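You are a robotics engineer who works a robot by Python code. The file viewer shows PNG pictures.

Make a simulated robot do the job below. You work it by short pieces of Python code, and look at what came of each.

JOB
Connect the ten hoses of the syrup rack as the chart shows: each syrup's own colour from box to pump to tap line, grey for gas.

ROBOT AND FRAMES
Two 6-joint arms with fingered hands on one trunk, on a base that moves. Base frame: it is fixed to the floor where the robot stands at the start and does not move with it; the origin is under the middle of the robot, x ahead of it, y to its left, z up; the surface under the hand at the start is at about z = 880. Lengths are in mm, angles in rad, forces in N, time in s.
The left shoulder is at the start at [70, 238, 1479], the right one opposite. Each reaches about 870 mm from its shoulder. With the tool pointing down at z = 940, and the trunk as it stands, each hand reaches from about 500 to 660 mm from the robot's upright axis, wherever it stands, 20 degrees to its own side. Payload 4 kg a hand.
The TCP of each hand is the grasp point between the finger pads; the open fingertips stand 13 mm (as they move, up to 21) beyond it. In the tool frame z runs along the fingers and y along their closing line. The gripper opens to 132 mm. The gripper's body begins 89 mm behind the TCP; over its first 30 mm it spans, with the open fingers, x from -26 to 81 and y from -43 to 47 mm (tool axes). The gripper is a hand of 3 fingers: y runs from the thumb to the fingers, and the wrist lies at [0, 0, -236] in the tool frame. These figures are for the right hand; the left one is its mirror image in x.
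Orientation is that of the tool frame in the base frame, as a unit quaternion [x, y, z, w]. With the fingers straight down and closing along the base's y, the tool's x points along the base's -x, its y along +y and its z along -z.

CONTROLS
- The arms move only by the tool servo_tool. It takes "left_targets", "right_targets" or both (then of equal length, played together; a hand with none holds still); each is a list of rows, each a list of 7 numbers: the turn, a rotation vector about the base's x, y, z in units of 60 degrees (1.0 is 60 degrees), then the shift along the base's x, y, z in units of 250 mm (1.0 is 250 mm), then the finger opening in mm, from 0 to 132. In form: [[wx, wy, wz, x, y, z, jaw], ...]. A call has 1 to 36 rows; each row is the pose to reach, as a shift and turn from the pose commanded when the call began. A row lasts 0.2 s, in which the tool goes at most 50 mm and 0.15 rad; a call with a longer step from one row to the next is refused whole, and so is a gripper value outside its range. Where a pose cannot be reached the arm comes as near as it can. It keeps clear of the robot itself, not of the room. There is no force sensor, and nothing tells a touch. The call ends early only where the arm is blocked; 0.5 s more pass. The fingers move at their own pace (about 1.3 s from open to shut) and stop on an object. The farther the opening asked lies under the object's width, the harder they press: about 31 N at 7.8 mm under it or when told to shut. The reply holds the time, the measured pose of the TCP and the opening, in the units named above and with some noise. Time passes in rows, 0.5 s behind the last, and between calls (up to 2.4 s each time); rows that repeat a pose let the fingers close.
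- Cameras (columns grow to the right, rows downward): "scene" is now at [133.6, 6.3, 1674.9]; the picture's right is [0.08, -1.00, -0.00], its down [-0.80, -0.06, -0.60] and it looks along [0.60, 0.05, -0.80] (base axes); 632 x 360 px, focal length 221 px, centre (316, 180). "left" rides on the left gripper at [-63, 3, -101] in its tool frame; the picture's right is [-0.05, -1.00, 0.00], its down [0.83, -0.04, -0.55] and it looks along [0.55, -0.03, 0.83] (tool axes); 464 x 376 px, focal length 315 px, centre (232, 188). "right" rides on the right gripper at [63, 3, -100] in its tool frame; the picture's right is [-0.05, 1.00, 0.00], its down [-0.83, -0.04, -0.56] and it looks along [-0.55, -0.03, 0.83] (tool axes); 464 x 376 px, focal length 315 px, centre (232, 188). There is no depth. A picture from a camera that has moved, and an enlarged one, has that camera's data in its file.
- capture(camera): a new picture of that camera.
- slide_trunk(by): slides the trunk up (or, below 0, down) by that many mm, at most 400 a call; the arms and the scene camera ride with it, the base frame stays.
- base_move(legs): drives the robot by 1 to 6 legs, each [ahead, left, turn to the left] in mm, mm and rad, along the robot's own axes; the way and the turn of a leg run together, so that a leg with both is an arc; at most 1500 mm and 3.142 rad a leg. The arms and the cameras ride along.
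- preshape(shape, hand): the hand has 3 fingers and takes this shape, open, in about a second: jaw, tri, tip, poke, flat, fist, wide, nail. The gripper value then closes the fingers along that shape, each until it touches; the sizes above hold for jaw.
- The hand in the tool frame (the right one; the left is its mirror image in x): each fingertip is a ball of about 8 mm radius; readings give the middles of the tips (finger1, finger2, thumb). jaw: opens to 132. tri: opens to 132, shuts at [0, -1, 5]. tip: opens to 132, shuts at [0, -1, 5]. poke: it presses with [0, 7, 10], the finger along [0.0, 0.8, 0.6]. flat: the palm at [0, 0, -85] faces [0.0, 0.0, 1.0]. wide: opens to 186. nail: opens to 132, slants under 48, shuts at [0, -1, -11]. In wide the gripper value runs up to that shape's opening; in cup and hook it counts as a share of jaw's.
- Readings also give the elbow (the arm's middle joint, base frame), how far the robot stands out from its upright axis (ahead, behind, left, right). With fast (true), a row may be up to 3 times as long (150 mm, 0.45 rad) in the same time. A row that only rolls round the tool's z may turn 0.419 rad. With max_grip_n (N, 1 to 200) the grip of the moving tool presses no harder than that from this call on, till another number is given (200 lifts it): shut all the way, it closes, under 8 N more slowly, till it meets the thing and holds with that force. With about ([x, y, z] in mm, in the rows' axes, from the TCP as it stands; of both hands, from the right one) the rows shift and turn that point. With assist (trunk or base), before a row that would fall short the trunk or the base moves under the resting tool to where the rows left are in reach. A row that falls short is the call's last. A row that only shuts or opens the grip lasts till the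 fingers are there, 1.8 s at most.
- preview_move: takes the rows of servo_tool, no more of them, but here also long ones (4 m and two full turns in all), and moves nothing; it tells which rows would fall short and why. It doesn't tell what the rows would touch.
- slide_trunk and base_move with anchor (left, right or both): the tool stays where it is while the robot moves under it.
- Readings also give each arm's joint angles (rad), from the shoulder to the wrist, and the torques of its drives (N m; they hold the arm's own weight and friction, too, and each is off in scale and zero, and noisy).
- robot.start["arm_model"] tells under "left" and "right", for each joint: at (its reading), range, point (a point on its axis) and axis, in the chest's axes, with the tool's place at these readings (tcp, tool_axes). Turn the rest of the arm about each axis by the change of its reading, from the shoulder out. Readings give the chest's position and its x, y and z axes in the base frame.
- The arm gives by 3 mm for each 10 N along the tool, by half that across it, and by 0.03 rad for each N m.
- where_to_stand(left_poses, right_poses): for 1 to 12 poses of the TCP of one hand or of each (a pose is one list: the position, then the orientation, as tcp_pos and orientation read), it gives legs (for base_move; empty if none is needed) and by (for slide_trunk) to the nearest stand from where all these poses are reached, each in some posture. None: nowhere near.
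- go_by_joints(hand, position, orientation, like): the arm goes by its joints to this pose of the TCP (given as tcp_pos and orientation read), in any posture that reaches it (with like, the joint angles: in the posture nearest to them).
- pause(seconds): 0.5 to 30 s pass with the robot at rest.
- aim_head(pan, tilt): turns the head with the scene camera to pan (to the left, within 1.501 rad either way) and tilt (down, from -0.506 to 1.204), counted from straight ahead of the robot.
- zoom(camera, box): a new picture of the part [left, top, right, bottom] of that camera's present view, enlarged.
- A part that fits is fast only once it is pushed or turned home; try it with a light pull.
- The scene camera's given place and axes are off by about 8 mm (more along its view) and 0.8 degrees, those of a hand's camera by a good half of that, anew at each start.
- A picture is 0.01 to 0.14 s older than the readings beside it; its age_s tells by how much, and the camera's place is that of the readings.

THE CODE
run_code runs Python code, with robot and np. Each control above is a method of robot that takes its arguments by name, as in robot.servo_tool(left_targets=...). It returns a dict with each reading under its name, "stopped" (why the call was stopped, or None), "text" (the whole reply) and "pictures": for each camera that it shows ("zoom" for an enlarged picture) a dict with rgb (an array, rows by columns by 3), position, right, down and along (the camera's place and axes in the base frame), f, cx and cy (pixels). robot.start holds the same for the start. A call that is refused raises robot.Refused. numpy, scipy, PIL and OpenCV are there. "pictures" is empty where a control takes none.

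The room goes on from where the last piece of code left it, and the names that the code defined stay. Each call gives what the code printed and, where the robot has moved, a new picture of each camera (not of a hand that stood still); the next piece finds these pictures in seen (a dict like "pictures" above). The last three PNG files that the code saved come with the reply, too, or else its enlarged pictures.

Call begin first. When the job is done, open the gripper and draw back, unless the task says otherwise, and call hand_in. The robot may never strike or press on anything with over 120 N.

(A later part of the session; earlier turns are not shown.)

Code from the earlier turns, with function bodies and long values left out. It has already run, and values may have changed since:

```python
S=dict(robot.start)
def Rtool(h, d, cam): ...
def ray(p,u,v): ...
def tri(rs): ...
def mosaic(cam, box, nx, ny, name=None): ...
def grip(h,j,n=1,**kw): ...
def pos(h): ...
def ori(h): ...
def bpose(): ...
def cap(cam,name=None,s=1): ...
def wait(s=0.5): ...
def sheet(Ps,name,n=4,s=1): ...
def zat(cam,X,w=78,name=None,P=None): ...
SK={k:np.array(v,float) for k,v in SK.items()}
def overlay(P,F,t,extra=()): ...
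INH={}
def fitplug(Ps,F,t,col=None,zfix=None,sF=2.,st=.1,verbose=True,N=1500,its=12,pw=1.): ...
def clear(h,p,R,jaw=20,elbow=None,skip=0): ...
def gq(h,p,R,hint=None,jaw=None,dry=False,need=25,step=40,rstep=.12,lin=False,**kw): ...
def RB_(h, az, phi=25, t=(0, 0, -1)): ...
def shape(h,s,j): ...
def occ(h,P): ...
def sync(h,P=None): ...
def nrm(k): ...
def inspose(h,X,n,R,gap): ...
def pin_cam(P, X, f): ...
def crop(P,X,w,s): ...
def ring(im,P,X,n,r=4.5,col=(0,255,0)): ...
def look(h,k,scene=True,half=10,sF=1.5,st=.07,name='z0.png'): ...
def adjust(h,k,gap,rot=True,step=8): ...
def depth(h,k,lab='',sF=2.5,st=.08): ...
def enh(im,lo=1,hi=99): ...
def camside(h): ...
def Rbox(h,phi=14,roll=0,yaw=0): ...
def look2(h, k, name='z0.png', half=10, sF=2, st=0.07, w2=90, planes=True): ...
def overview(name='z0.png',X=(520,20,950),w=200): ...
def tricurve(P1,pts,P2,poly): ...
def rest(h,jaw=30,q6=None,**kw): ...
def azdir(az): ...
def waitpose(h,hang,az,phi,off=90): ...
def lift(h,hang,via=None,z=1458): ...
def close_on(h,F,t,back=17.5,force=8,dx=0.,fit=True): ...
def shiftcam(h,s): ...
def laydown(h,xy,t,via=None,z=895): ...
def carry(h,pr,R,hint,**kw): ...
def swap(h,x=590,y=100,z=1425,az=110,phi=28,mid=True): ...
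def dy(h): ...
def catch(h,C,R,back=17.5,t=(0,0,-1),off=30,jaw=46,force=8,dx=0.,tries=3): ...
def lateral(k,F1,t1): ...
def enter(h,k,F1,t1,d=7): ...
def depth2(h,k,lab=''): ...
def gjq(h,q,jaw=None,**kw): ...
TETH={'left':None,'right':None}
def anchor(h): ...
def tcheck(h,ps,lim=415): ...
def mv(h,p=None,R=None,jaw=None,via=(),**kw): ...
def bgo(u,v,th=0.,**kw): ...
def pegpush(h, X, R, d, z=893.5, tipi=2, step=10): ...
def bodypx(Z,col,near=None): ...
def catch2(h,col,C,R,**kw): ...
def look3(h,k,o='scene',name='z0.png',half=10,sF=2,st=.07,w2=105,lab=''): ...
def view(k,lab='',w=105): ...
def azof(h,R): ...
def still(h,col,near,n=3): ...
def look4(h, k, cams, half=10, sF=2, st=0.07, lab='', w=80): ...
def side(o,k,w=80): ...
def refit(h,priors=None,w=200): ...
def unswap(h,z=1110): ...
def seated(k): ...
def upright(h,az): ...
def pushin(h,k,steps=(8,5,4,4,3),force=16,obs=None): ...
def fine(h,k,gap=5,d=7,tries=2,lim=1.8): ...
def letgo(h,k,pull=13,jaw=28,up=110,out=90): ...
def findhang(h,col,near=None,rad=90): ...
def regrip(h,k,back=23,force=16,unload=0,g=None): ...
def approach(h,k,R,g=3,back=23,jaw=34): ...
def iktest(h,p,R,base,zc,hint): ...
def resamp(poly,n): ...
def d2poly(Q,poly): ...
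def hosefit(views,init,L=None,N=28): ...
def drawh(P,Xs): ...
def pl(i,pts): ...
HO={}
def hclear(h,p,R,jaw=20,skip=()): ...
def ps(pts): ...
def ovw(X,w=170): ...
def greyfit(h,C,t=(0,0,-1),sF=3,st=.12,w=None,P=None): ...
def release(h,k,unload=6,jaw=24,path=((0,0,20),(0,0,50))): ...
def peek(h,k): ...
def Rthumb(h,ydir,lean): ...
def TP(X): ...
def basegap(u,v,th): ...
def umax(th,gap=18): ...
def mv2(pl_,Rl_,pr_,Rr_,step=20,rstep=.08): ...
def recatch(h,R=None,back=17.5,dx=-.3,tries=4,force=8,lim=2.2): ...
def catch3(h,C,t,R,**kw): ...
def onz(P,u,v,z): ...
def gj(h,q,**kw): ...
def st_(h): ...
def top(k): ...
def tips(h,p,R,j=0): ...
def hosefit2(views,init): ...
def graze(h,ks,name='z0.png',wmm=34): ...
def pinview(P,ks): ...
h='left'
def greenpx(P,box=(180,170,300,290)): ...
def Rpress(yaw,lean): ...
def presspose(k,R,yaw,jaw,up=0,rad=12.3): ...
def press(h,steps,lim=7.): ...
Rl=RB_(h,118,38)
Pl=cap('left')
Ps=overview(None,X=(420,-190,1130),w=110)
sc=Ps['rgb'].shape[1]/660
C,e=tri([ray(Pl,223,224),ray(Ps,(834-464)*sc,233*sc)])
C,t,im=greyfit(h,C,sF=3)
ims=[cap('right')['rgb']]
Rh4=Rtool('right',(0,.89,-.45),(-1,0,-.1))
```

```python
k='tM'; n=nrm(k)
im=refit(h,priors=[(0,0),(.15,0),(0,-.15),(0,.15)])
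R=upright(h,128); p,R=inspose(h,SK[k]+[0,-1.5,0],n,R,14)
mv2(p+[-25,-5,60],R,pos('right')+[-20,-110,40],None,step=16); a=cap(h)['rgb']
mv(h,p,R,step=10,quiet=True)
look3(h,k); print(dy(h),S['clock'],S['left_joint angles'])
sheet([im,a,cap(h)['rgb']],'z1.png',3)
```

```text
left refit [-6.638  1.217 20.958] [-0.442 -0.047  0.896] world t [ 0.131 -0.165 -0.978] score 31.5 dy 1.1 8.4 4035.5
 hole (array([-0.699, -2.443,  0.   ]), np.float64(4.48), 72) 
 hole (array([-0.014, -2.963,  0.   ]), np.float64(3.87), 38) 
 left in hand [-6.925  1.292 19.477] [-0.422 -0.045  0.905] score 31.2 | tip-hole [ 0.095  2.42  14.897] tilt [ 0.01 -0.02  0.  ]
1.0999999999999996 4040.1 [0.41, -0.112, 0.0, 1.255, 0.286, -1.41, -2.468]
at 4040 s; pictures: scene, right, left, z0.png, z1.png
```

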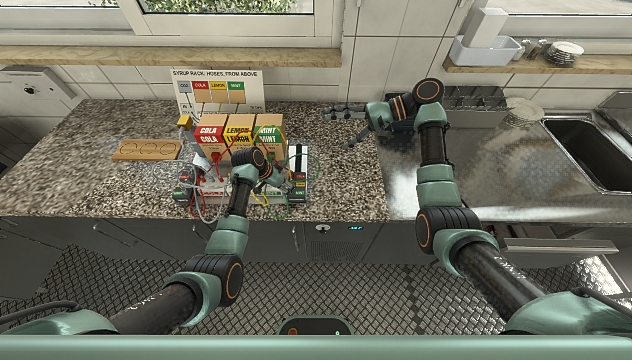

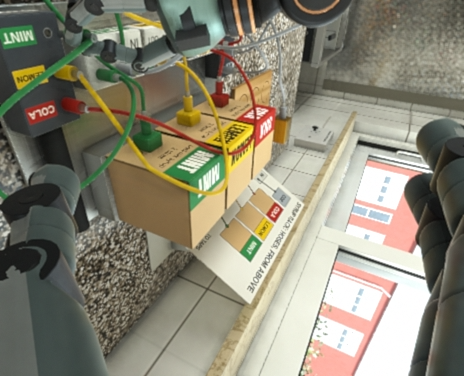

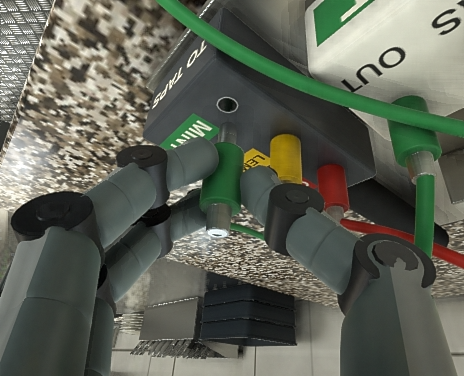

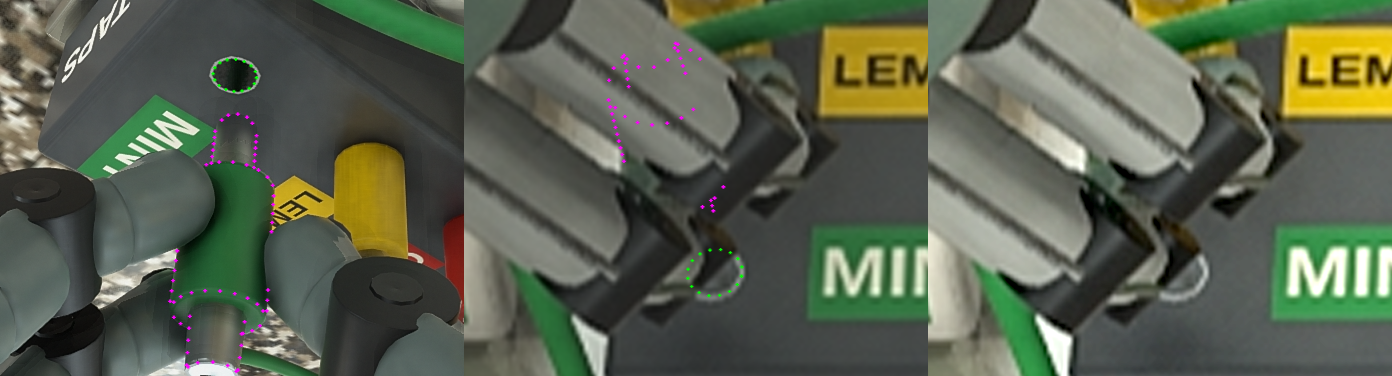

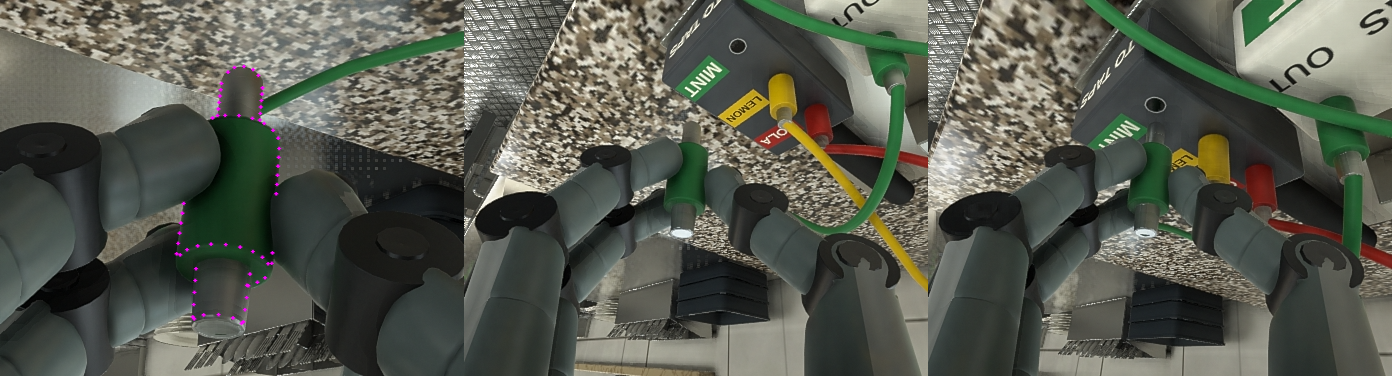

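```python
fine(h,k,gap=4)
```

```text
hole (array([-0.808, -1.572,  0.   ]), np.float64(4.43), 59) 
left in hand [-6.536  1.268 19.982] [-0.418 -0.043  0.907] score 24.8 | tip-hole [ 1.543 -1.693  3.684] tilt [ 0.    -0.009  0.   ]
hole (array([ 0.386, -2.924,  0.   ]), np.float64(4.51), 54) 
left in hand [-6.496  1.155 20.215] [-0.423 -0.047  0.905] score 23.8 | tip-hole [-0.394  1.321  4.962] tilt [0.001 0.008 0.   ]
entered front face above socket 10.0 lateral [-1.222  0.473  0.   ] tilt [-0.015  0.081  0.003] in hand [-6.902  0.943 19.999] score 23.9 8.4 [[-11.8, 11.3, 4.6], [11.7, 10.9, 5.2], [-0.4, -13.1, 4.4]] tcp [ 449.047 -187.399  959.448]
[11.62, -2.78, 0.14, 4.64, -0.02, 0.02, -0.03]
0.40000000000000036 -1.0 4042.9
at 4043 s; pictures: scene, left, z0.png
```

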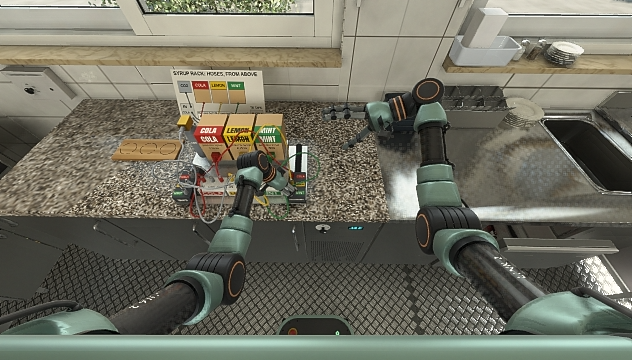

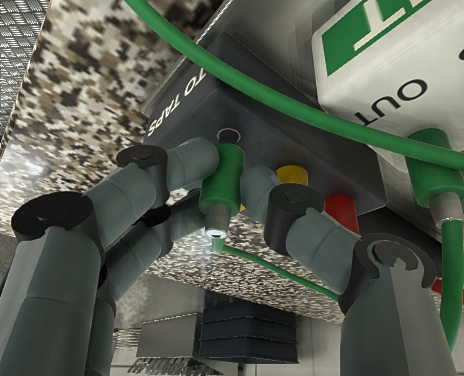

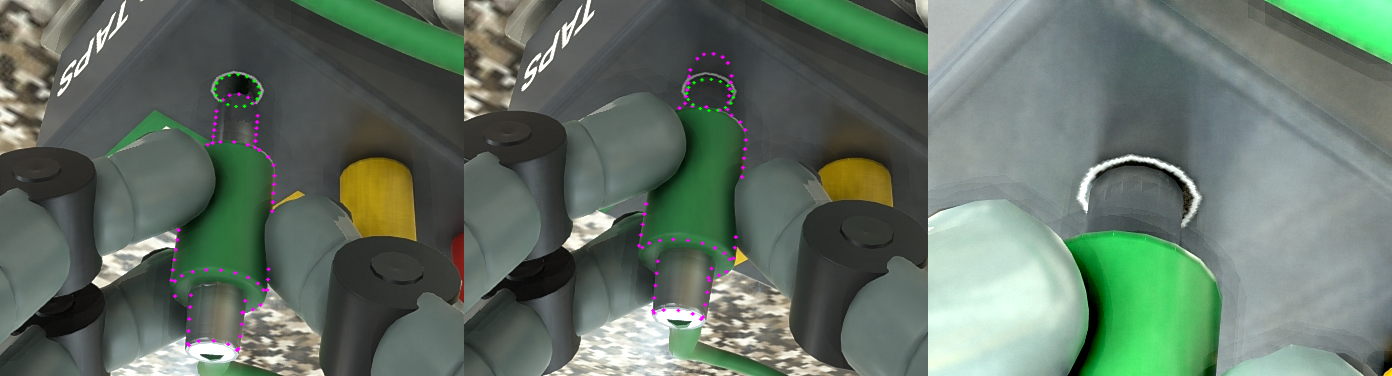

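```python
ims=pushin(h,k,steps=(6,4,4,3,3,2))
ims.append(depth(h,k,'pushed'))
sheet(ims,'z0.png',4)
```

```text
cmd 6 moved 4.4 dtau [-0.5 -0.1 -0.8] dy -0.4 8.5
cmd 10 moved 6.0 dtau [-2.2 -0.2 -2.1] dy 1.8 8.1
cmd 14 moved 8.8 dtau [-2.5  0.7 -1.4] dy 2.1 8.3
cmd 17 moved 9.2 dtau [-4.2  1.7 -3.4] dy 1.3 8.5
cmd 20 moved 10.3 dtau [-5.9  2.2 -4.5] dy 2.8 8.6
cmd 22 moved 10.6 dtau [-7.2  2.4 -5.5] dy 2.8 9.3
pushed front face above socket 0.4 lateral [-1.95   0.161  0.   ] tilt [-0.021  0.051  0.002] in hand [-6.388  2.027 18.058] score 19.5 9.3 [[-12.1, 12.3, 4.4], [12.6, 9.5, 4.0], [0.0, -11.2, 2.6]] tcp [ 449.264 -187.312  947.903]
at 4047 s; pictures: scene, left, z0.png
```

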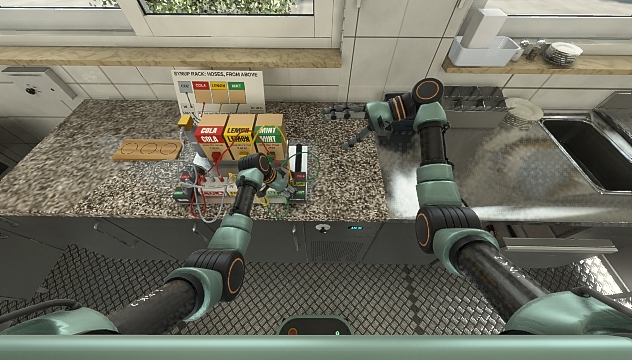

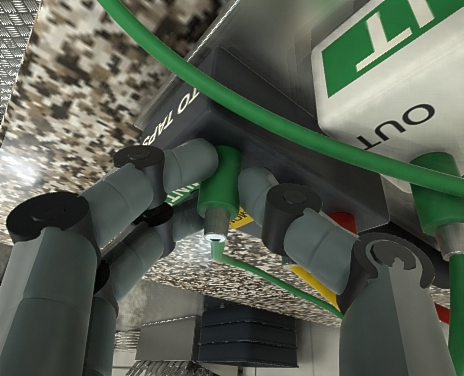

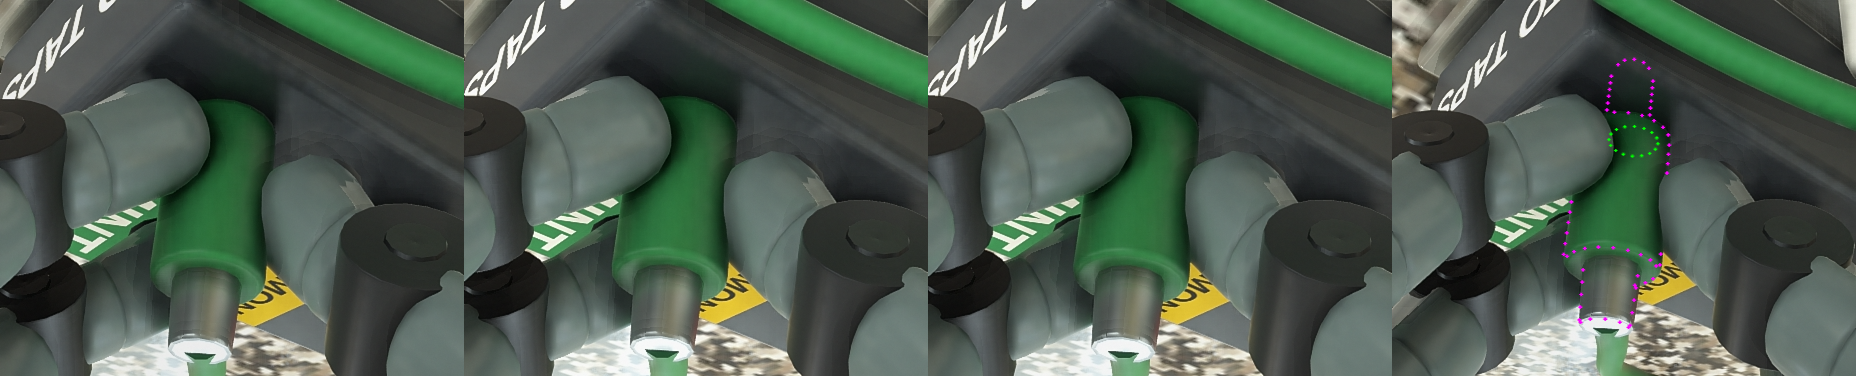

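```python
t0=np.array(S[h+'_joint torques']); p0=pos(h).copy()
for d in (6,5,3,2):
    mv(h,pos(h)+[0,0,d],step=3,quiet=True); print(d,'moved',np.round(pos(h)-p0,1),'dtau',np.round(np.array(S[h+'_joint torques'])-t0,1)[[0,1,3]],S['left_finger_gap'])
ims=[enh(zat(h,SK[k]+[0,0,12],150)['rgb'])]
mv(h,pos(h)-[0,0,12],step=3,quiet=True)
ims+=release(h,k,unload=7,jaw=24,path=((-3,3,14),(-14,14,36),(-40,25,80)))
sheet(ims,'z0.png',4); overview('z1.png',X=(470,-200,960),w=130);
```

```text
6 moved [1.2 0.2 1. ] dtau [ 2.8 -1.4  2.8] 9.2
5 moved [0.9 0.3 1.5] dtau [ 6.4 -1.8  5.3] 8.2
3 moved [0.  1.5 0.5] dtau [ 9.4 -4.8  7. ] 7.4
2 moved [-0.2  1.2  0.9] dtau [11.  -5.5  8.3] 7.4
at 4057 s; pictures: scene, left, z0.png, z1.png
```

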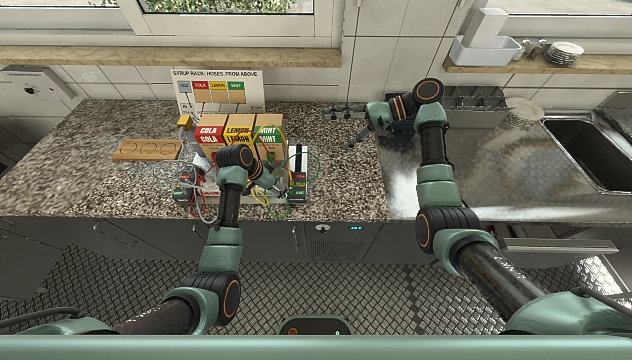

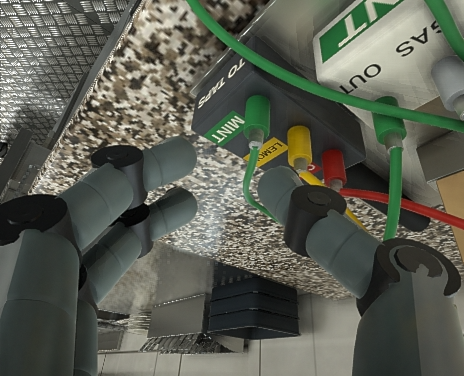

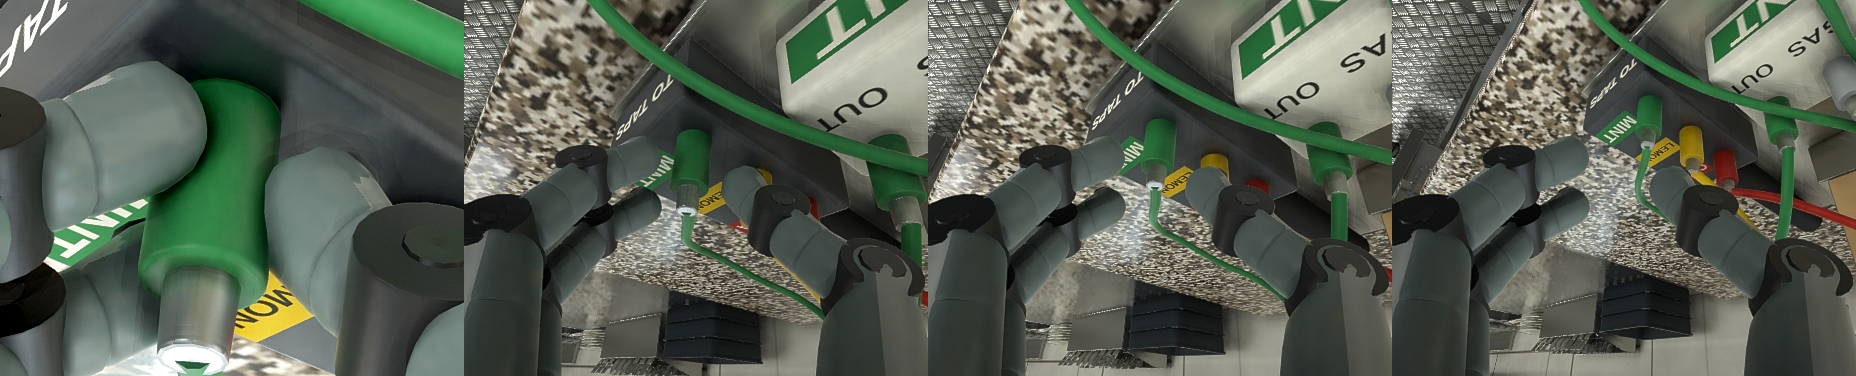

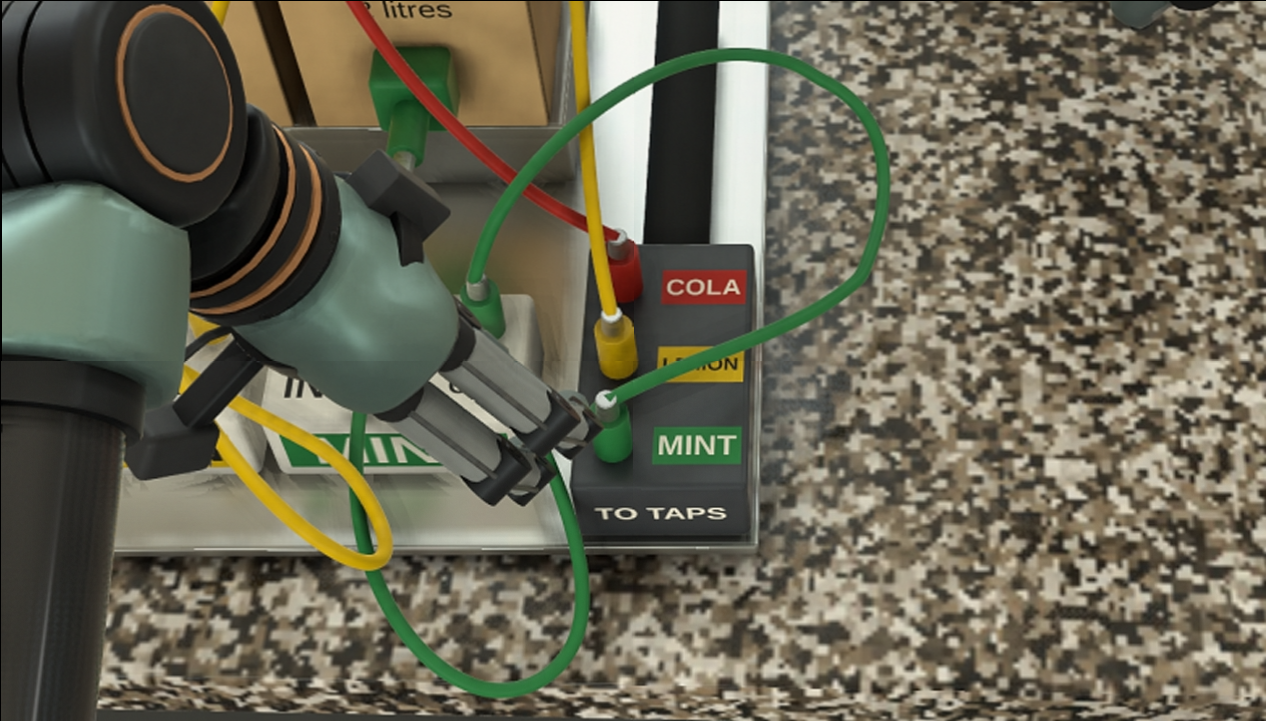

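```python
gq('left',[340,-75,1080],RB_('left',160,45),jaw=120,lin=True)
mv('right',pos('right')+[-90,-60,0],step=30,quiet=True)
shape('right','jaw',120)
gq('left',[285,-40,1050],RB_('left',168,50),lin=True)
Rr=RB_('right',-140,57); pr=np.array([490,-188,934.])+145*azdir(-140)
gq('right',[330,-420,1120],RB_('right',-140,45),hint=[0,.3,0,2,.8,-1.2,-2.3],lin=True)
bgo(-170,-140,0); print(pos('left'),pos('right'))
gq('right',pr+[0,0,40],Rr,lin=True); mv('right',pr,Rr,step=15,quiet=True)
graze('right',['tM','tL','tC'],wmm=36)
```

```text
left [ 341.698  -74.537 1079.2  ] q [-0.227  0.148  0.     2.183  0.347 -1.187 -1.826] gap 119.0
left [ 283.298  -39.266 1048.   ] q [-0.525  0.283  0.     2.238  0.281 -0.817 -1.618] gap 119.0
right [ 329.09  -418.741 1120.9  ] q [-0.117  0.054  0.     2.227  0.515 -1.449 -2.128] gap 119.1
base [-169.129 -139.008    0.002] 
[ 262.053  105.287 1049.1  ] [ 309.128 -276.835 1121.8  ]
right [ 378.456 -282.398  972.2  ] q [-0.056  0.096  0.     1.562  0.92  -0.831 -2.627] gap 119.1
camera [ 286.924 -358.57   935.146]
at 4072 s; pictures: scene, right, left, z0.png
```

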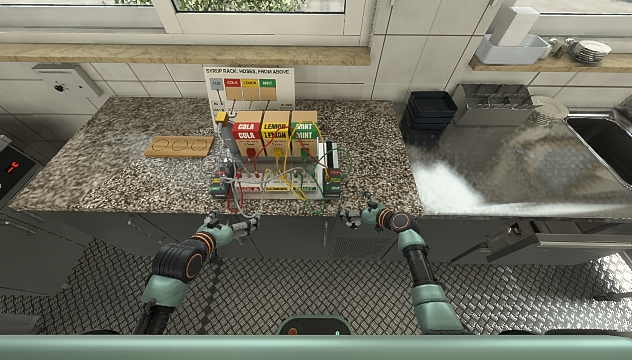

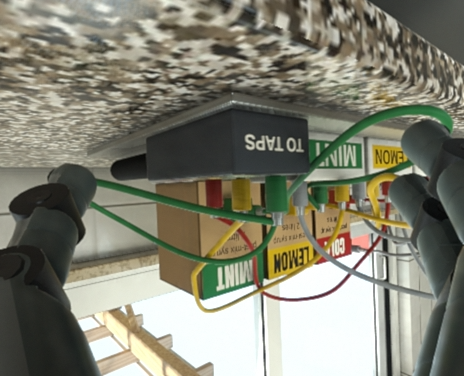

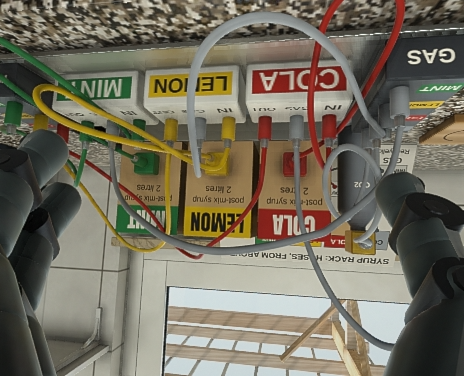

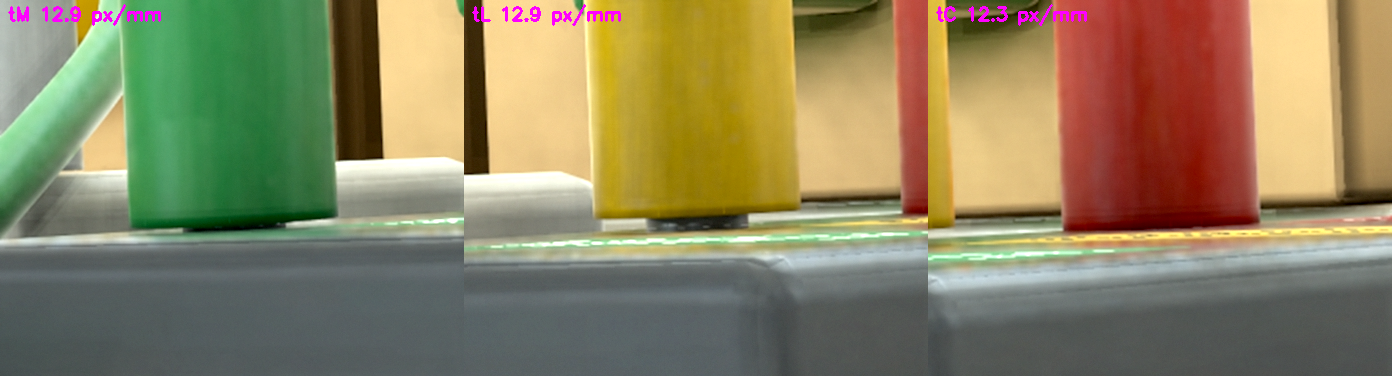

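```python
mv('right',pr-[0,0,5],Rr,step=5,quiet=True)
graze('right',['tM','tL','tC'],'z1.png',wmm=36)
mv('right',pr+[-50,-60,120],Rr,step=25,quiet=True)
h='left'; R=RB_(h,180,57); p=np.array([272,115,940.])
print(hclear(h,p,R,120),clear(h,p,R,120))
gq(h,p,R,lin=True)
graze(h,['Cin','Cgas','Cout','Lin'],wmm=44)
```

```text
camera [ 285.51  -359.958  928.564]
{} (100.7, 'counter', 1)
left [270.863 115.58  939.6  ] q [-0.492  0.072  0.     1.806  0.047 -0.316 -1.546] gap 119.0
camera [149.907 114.158 936.705]
at 4076 s; pictures: scene, right, left, z1.png, z0.png
```

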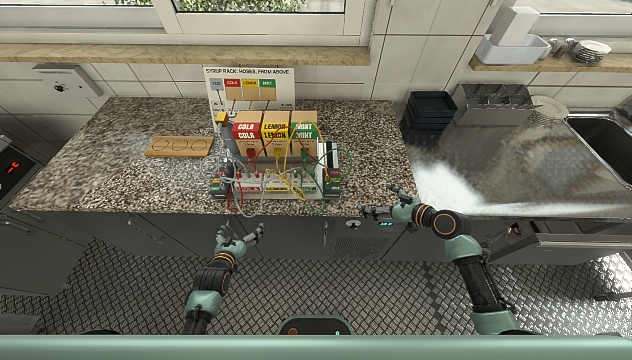

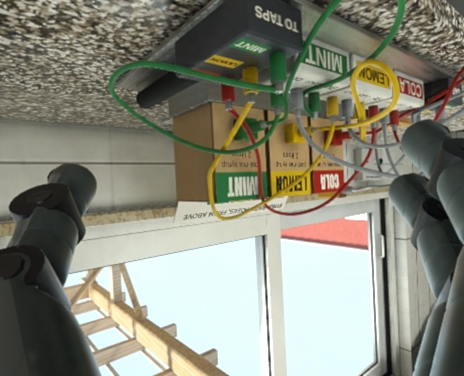

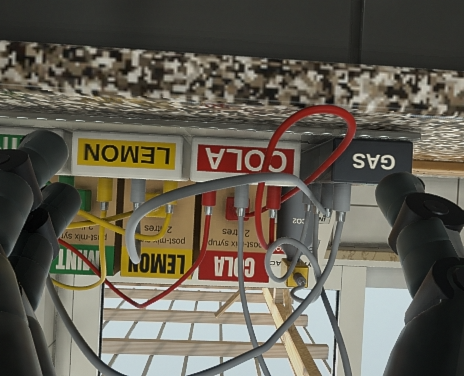

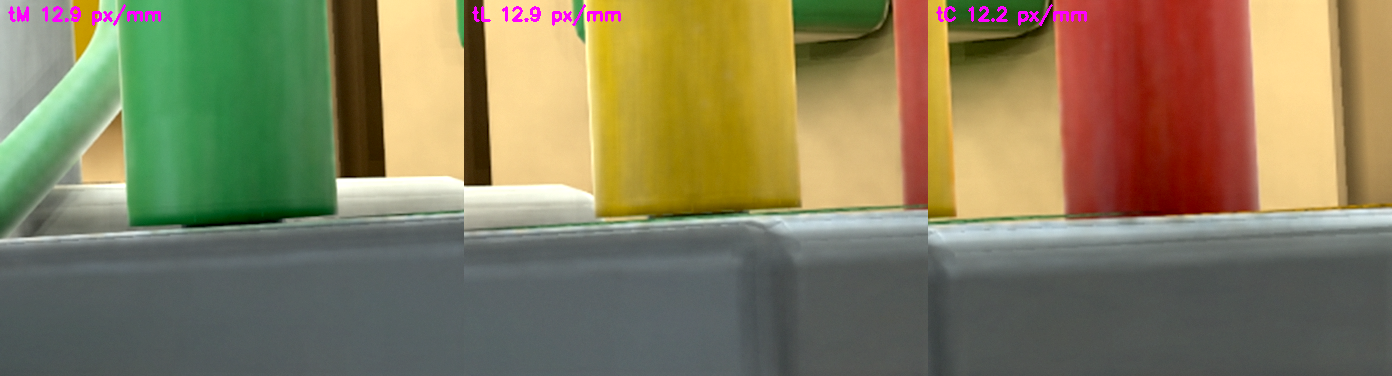

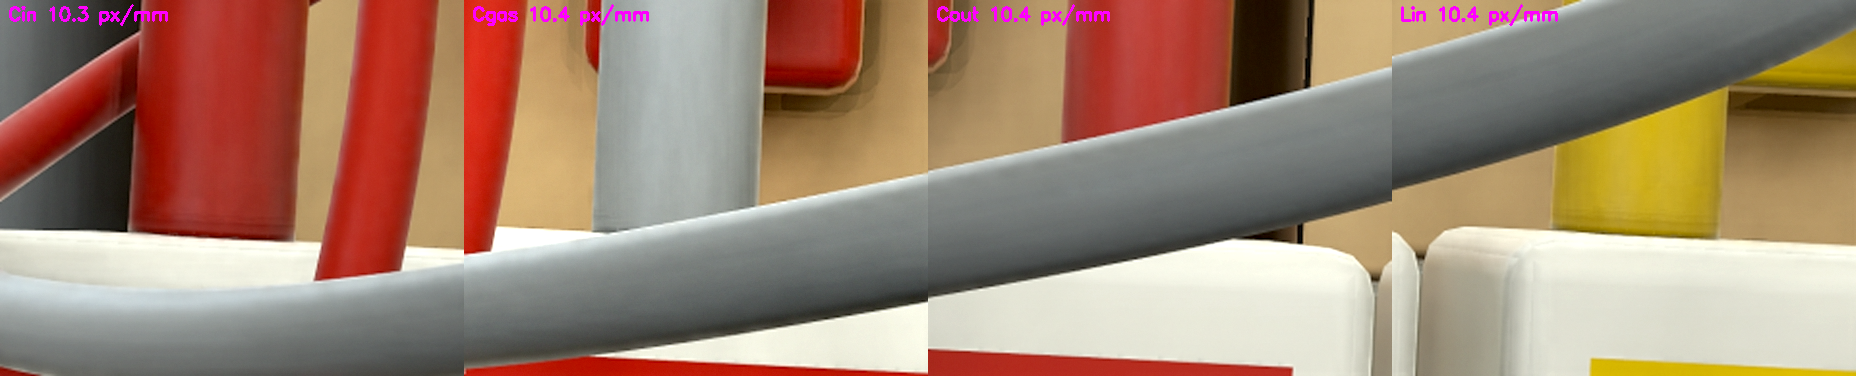

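```python
mv(h,pos(h)+[0,-55,0],step=15,quiet=True)
graze(h,['Cgas','Cout','Lin','Lgas'],wmm=44)
```

```text
camera [150.507  56.14  936.211]
at 4078 s; pictures: scene, left, z0.png
```

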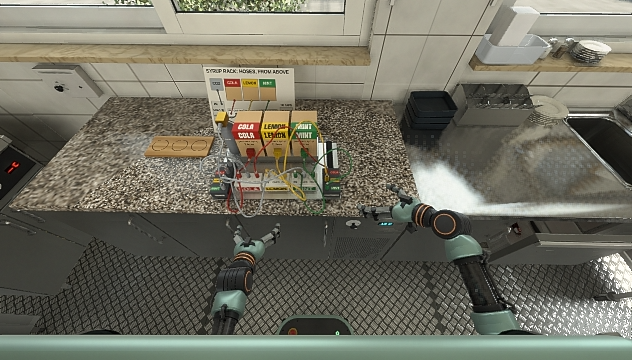

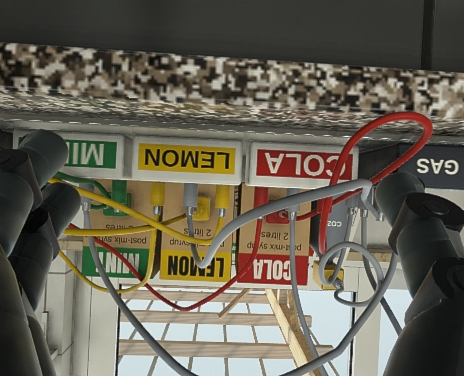

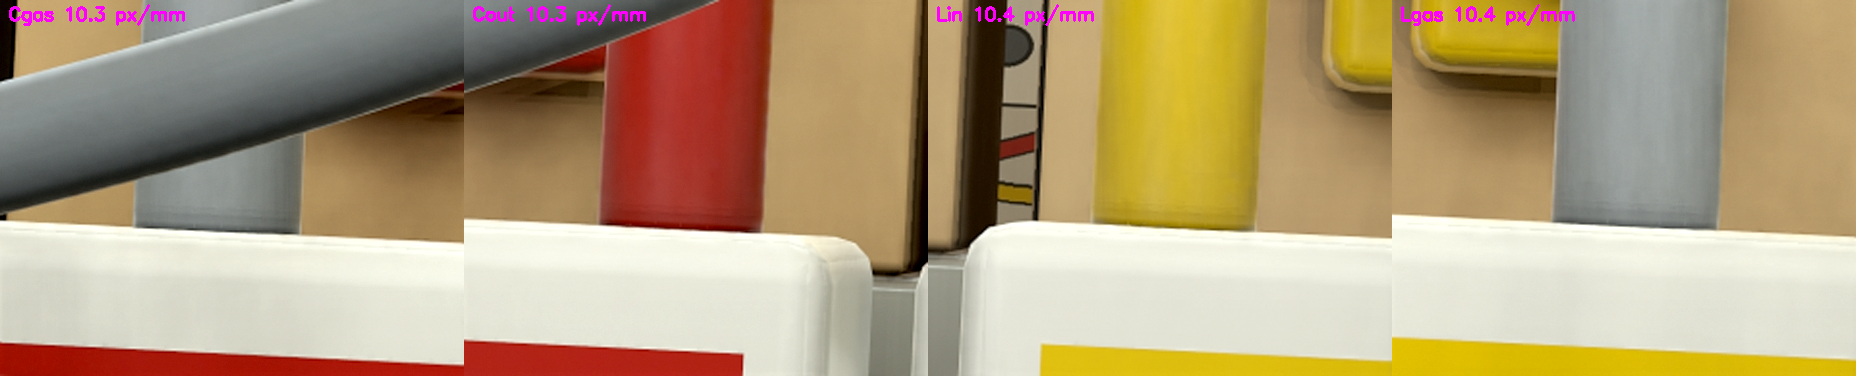

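```python
Pr=mosaic('right',[0,0,464,376],2,2,'z1.png')
gq(h,[290,110,1060],RB_(h,170,50),jaw=40,lin=True)
mv('right',pos('right')+[0,-40,60],step=25,quiet=True); rest('right',jaw=100)
bgo(-130,-365,0); print(pos('left'))
Ps=overview('z0.png',X=(500,-210,960),w=110)
```

```text
left [ 290.591  112.295 1060.1  ] q [-0.431  0.293  0.     2.215  0.267 -0.885 -1.564] gap 47.3
right [ 357.577 -393.173 1272.   ] q [-0.361  0.469  0.     2.306 -0.033 -0.295 -1.552] gap 98.6
base [-134.161 -367.961    0.   ] 
[ 328.782 -116.789 1060.3  ]
at 4085 s; pictures: scene, right, left, z1.png, z0.png
```

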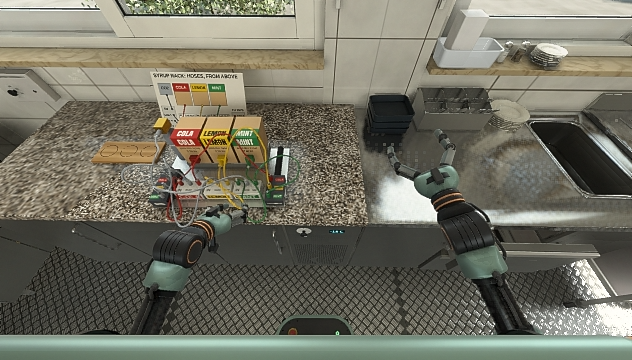

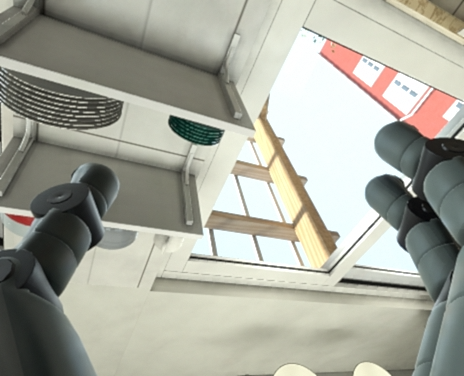

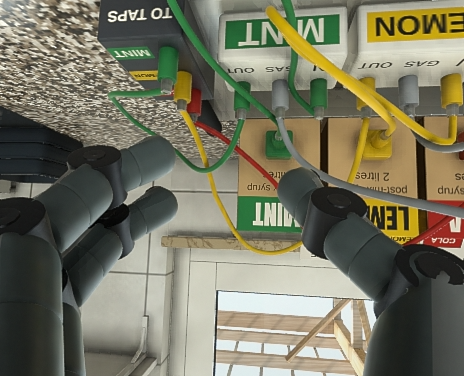

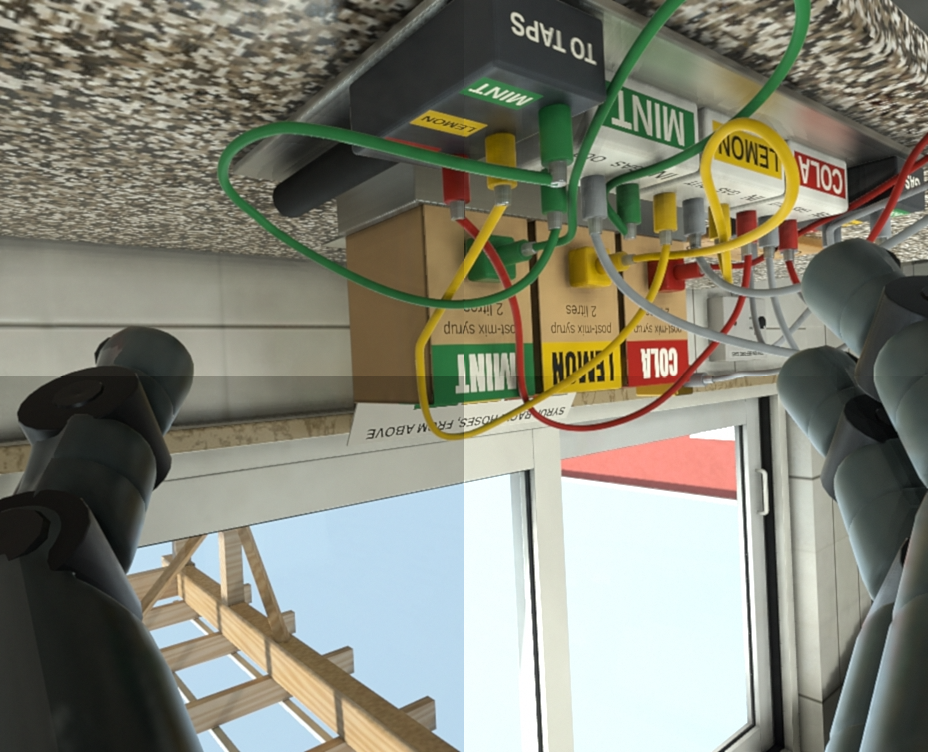

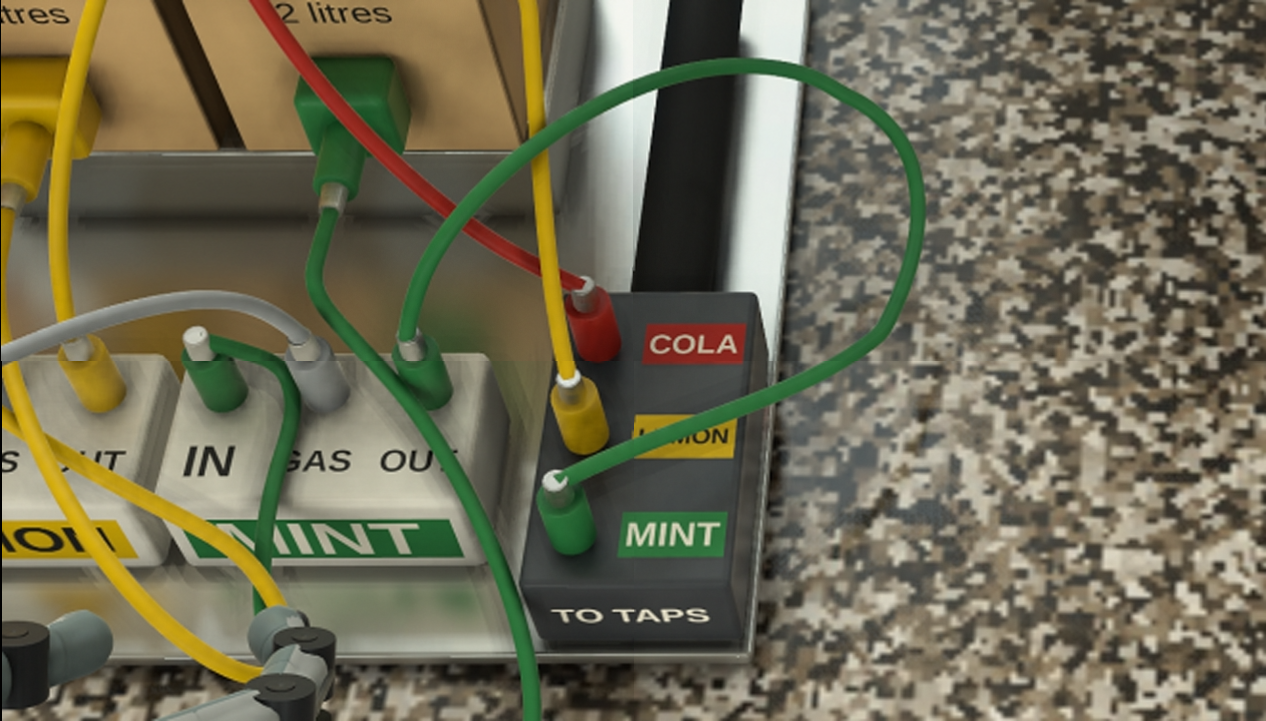

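```python
nS=[(408,330),(422,270),(465,210),(540,142),(630,90),(730,65),(810,75),(880,115),(915,180),(912,260),(875,335),(790,388),(680,432),(570,475)]
nR=[(555,235),(535,270),(495,297),(440,303),(370,287),(300,250),(245,207),(224,175),(240,143),(290,129),(380,145),(460,165),(545,180)]
init=np.array([top('Mout'),[510,-150,1010],[530,-200,1035],[570,-280,990],[560,-320,935],[500,-300,935],[470,-240,955],top('tM')])
HO['n2']=hosefit([(Ps,np.array(nS,float)),(Pr,np.array(nR,float))],init); print(np.round(HO['n2']).astype(int).tolist())
yt=tricurve(Pr,[(490,230),(465,268),(440,312)],Ps,[(568,375),(552,280),(540,150),(528,0)])
HO['yT']=resamp(np.vstack([HO['yT'][:16],[620,-160,1085],yt[::-1],top('tL')]),28)
for az,ph in ((165,15),(165,25),(180,15),(180,25),(195,20)):
    R=RB_('left',az,ph); p=SK['tL']+[0,0,18]-R.apply([0,2.5,4.5]); print(az,ph,hclear('left',p,R,24),clear('left',p,R,24),hclear('left',p-50*R.apply([0,0,1]),R,24),clear('left',p-20*R.apply([0,0,1]),R,24))
```

```text
len 483.0 rms 0.6
[[504, -132, 971], [509, -139, 986], [518, -147, 999], [530, -158, 1007], [543, -170, 1010], [557, -181, 1009], [571, -192, 1005], [585, -202, 1000], [597, -213, 994], [609, -224, 985], [620, -235, 976], [628, -247, 966], [633, -260, 955], [633, -274, 944], [625, -287, 936], [609, -296, 933], [592, -299, 931], [574, -300, 928], [557, -297, 928], [540, -291, 929], [524, -283, 933], [512, -271, 938], [499, -259, 942], [488, -245, 948], [478, -232, 953], [468, -217, 957], [458, -203, 960], [450, -188, 966]]
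(490, 230) [ 501.523 -187.439  975.952] 0.06
(465, 268) [ 531.506 -182.184  991.925] 0.06
(440, 312) [ 563.381 -178.801 1014.878] 0.04
165 15 {'yT': (15, 1, [490, -188, 966]), 'gM': (24, 10, [501, -92, 985]), 'nB': (14, 8, [483, -145, 941]), 'n2': (-12, 2, [466, -215, 957])} (3.0, 'p_tL', 0) {'yT': (21, 1, [501, -187, 975]), 'n2': (18, 0, [453, -195, 963])} (6.9, 'f_tL', 1)
165 25 {'yT': (14, 1, [490, -188, 966]), 'gM': (24, 10, [501, -92, 985]), 'nB': (13, 9, [488, -141, 943]), 'n2': (-12, 2, [466, -215, 957])} (2.6, 'p_tL', 0) {'yT': (24, 1, [499, -187, 973]), 'n2': (12, 0, [452, -191, 964])} (4.3, 'p_tM', 0)
180 15 {'yT': (15, 1, [490, -188, 966]), 'nB': (11, 8, [480, -147, 940]), 'n2': (-8, 2, [470, -221, 956])} (3.4, 'p_tL', 0) {'yT': (20, 1, [501, -187, 975]), 'n2': (21, 0, [455, -198, 962])} (6.0, 'f_tL', 1)
180 25 {'yT': (14, 1, [490, -188, 966]), 'nB': (11, 8, [480, -147, 940]), 'n2': (-11, 2, [470, -221, 956])} (3.1, 'p_tL', 0) {'yT': (23, 1, [499, -187, 973]), 'n2': (14, 0, [455, -198, 962])} (6.0, 'f_tL', 1)
195 20 {'rT': (21, 1, [530, -187, 965]), 'yT': (15, 1, [490, -188, 966]), 'nB': (9, 8, [476, -149, 939]), 'n2': (-4, 2, [475, -227, 954])} (3.0, 'p_tL', 1) {'yT': (20, 1, [501, -187, 975]), 'n2': (20, 0, [461, -208, 959])} (5.2, 'f_tL', 1)
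at 4085 s; pictures: none, as the robot has not moved
```

```python
k='tL'; bgo(-130,-395,0)
R=RB_(h,185,19); Xp=SK[k]+[-.5,-2.,0]; p=Xp+[0,0,20]-R.apply([0,2.5,4.5]); zt=R.apply([0,0,1])
gq(h,p-100*zt,R,jaw=26,lin=True)
mv(h,p-38*zt,R,step=15,quiet=True); a=cap(h)['rgb']
P=sync(h); Z=occ(h,zat(h,SK[k]+[0,0,18],150,P=P))
F,t=fitplug([Z],Xp+[0,0,1.1],np.array([0,0,-1.]),sF=2,st=.01,verbose=False); print(F-SK[k],fitplug.score)
sheet([a,overlay(Z,F,t)],'z0.png',2)
```

```text
base [-124.079 -395.086   -0.001] 
left [ 452.848 -185.704 1046.8  ] q [ 0.318 -0.108  0.     1.641 -0.134 -1.623 -1.496] gap 27.7
[-1.998 -1.39   1.465] 41.7876785914376
at 4090 s; pictures: scene, right, left, z0.png
```

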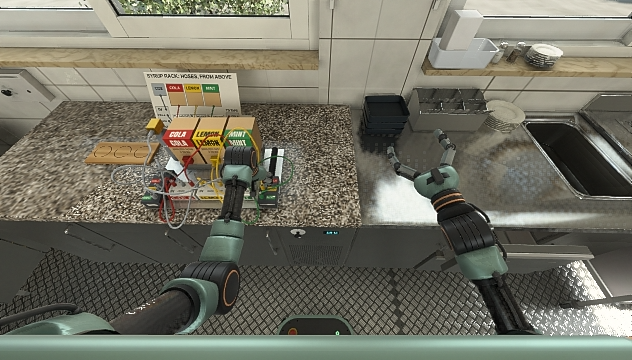

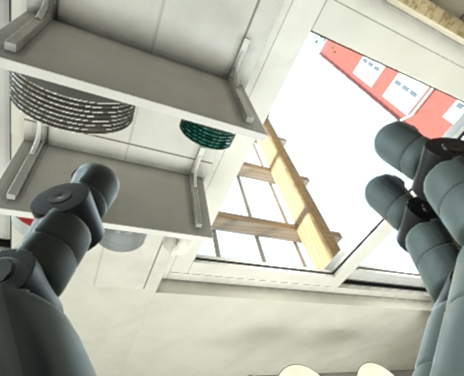

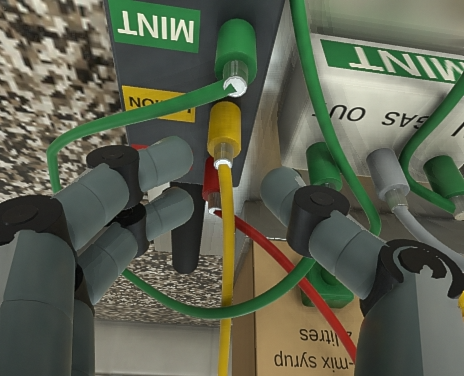

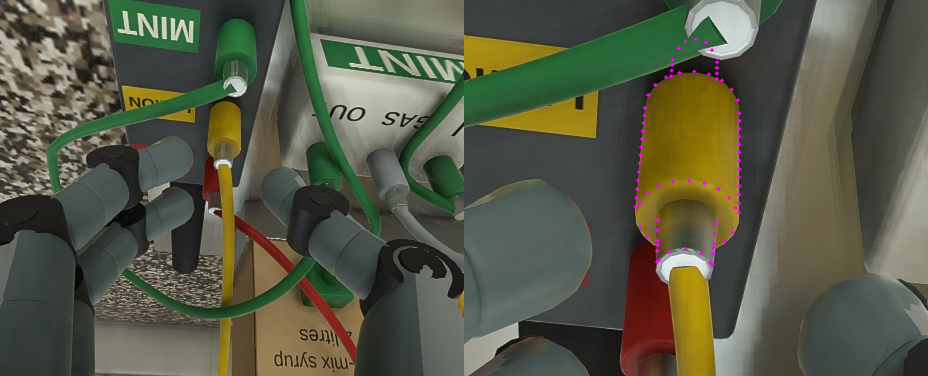

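```python
Xp=np.array([F[0]+.5,F[1],SK[k][2]]); p=Xp+[0,0,20]-R.apply([0,2.5,4.5])
mv(h,p+[0,0,26],R,step=8,quiet=True); mv(h,p,R,step=6,quiet=True); a=cap(h)['rgb']
print('tips rel plug',(pos(h)+ori(h).apply(S['left_fingertips'])-Xp).round(1))
grip(h,0,4,max_grip_n=14); print(S['left_finger_gap'],S['left_fingertips'])
za=zat(h,SK[k]+[0,0,14],150)
if abs(dy(h))<5: press(h,(3,3,3,2,2),lim=8.)
zb=zat(h,SK[k]+[0,0,14],150)
sheet([a,enh(za['rgb']),enh(zb['rgb'])],'z0.png',3)
```

```text
tips rel plug [[-10.4 -20.1  14.3]
 [ 12.  -17.1  22.5]
 [ -3.6  23.3  19.2]]
6.6 [[-10.9, 8.4, 4.9], [12.0, 10.2, 5.4], [-0.1, -13.2, 4.0]]
cmd 3 moved [-1.3 -0.5 -0.1] dtau [-2.3 -0.3 -1.9] [0.3, -12.0, 4.5]
cmd 6 moved [-1.1 -0.5 -0.5] dtau [-4.5  0.3 -2.5] [0.3, -12.0, 4.5]
cmd 9 moved [-1.2  0.9 -1.4] dtau [-6.3 -0.4 -4.2] [0.3, -12.0, 4.5]
cmd 11 moved [-1.1  0.9 -1.6] dtau [-6.5  0.9 -4.9] [0.3, -12.0, 4.5]
cmd 13 moved [-1.   0.9 -1.8] dtau [-7.1  0.8 -5.3] [0.3, -12.0, 4.5]
at 4097 s; pictures: scene, left, z0.png
```

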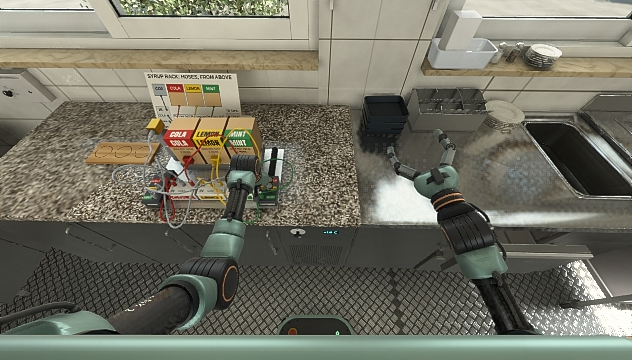

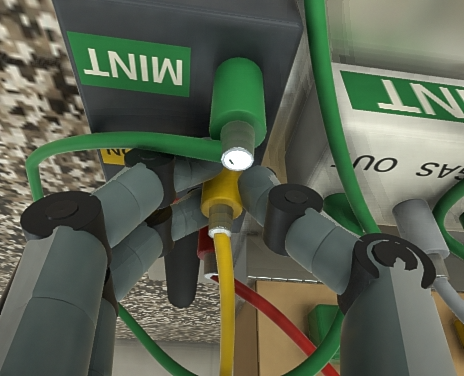

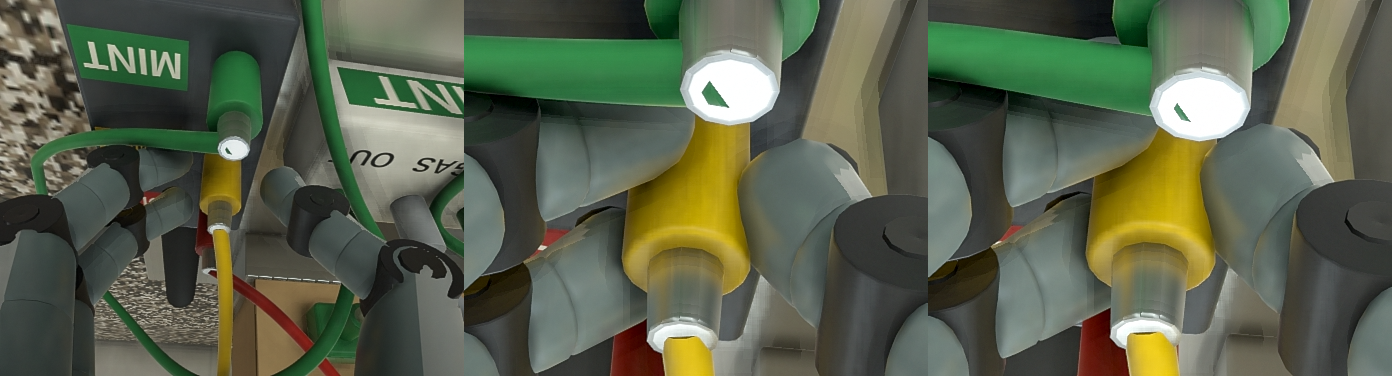

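```python
t0=np.array(S[h+'_joint torques']); p0=pos(h).copy()
for d in (5,4,3,2,2):
    mv(h,pos(h)+[0,0,d],step=3,quiet=True); print(d,'moved',np.round(pos(h)-p0,1),'dtau',np.round(np.array(S[h+'_joint torques'])-t0,1)[[0,1,3]],S['left_finger_gap'])
zc=zat(h,SK[k]+[0,0,14],150)
mv(h,pos(h)-[0,0,14],step=3,quiet=True); mv(h,pos(h)+[0,0,8],step=3,quiet=True)
grip(h,26,2,max_grip_n=10)
mv(h,p+[0,0,28],R,step=8,quiet=True); a=cap(h)['rgb']
mv(h,p-100*zt,R,step=15,quiet=True); b=cap(h)['rgb']
sheet([enh(zb['rgb']),enh(zc['rgb']),a,b],'z0.png',4)
```

```text
5 moved [0.  0.2 0.1] dtau [2.2 0.  2.3] 6.3
4 moved [-0.   0.3  0.5] dtau [ 4.7 -1.8  4.3] 6.3
3 moved [-1.1 -1.2  1. ] dtau [ 7.4 -1.3  6.2] 6.2
2 moved [-0.  -1.3  0.4] dtau [10.  -1.6  7.8] 5.4
2 moved [-0.1 -1.2  0.8] dtau [12.4 -1.2  9. ] 5.1
at 4106 s; pictures: scene, left, z0.png
```

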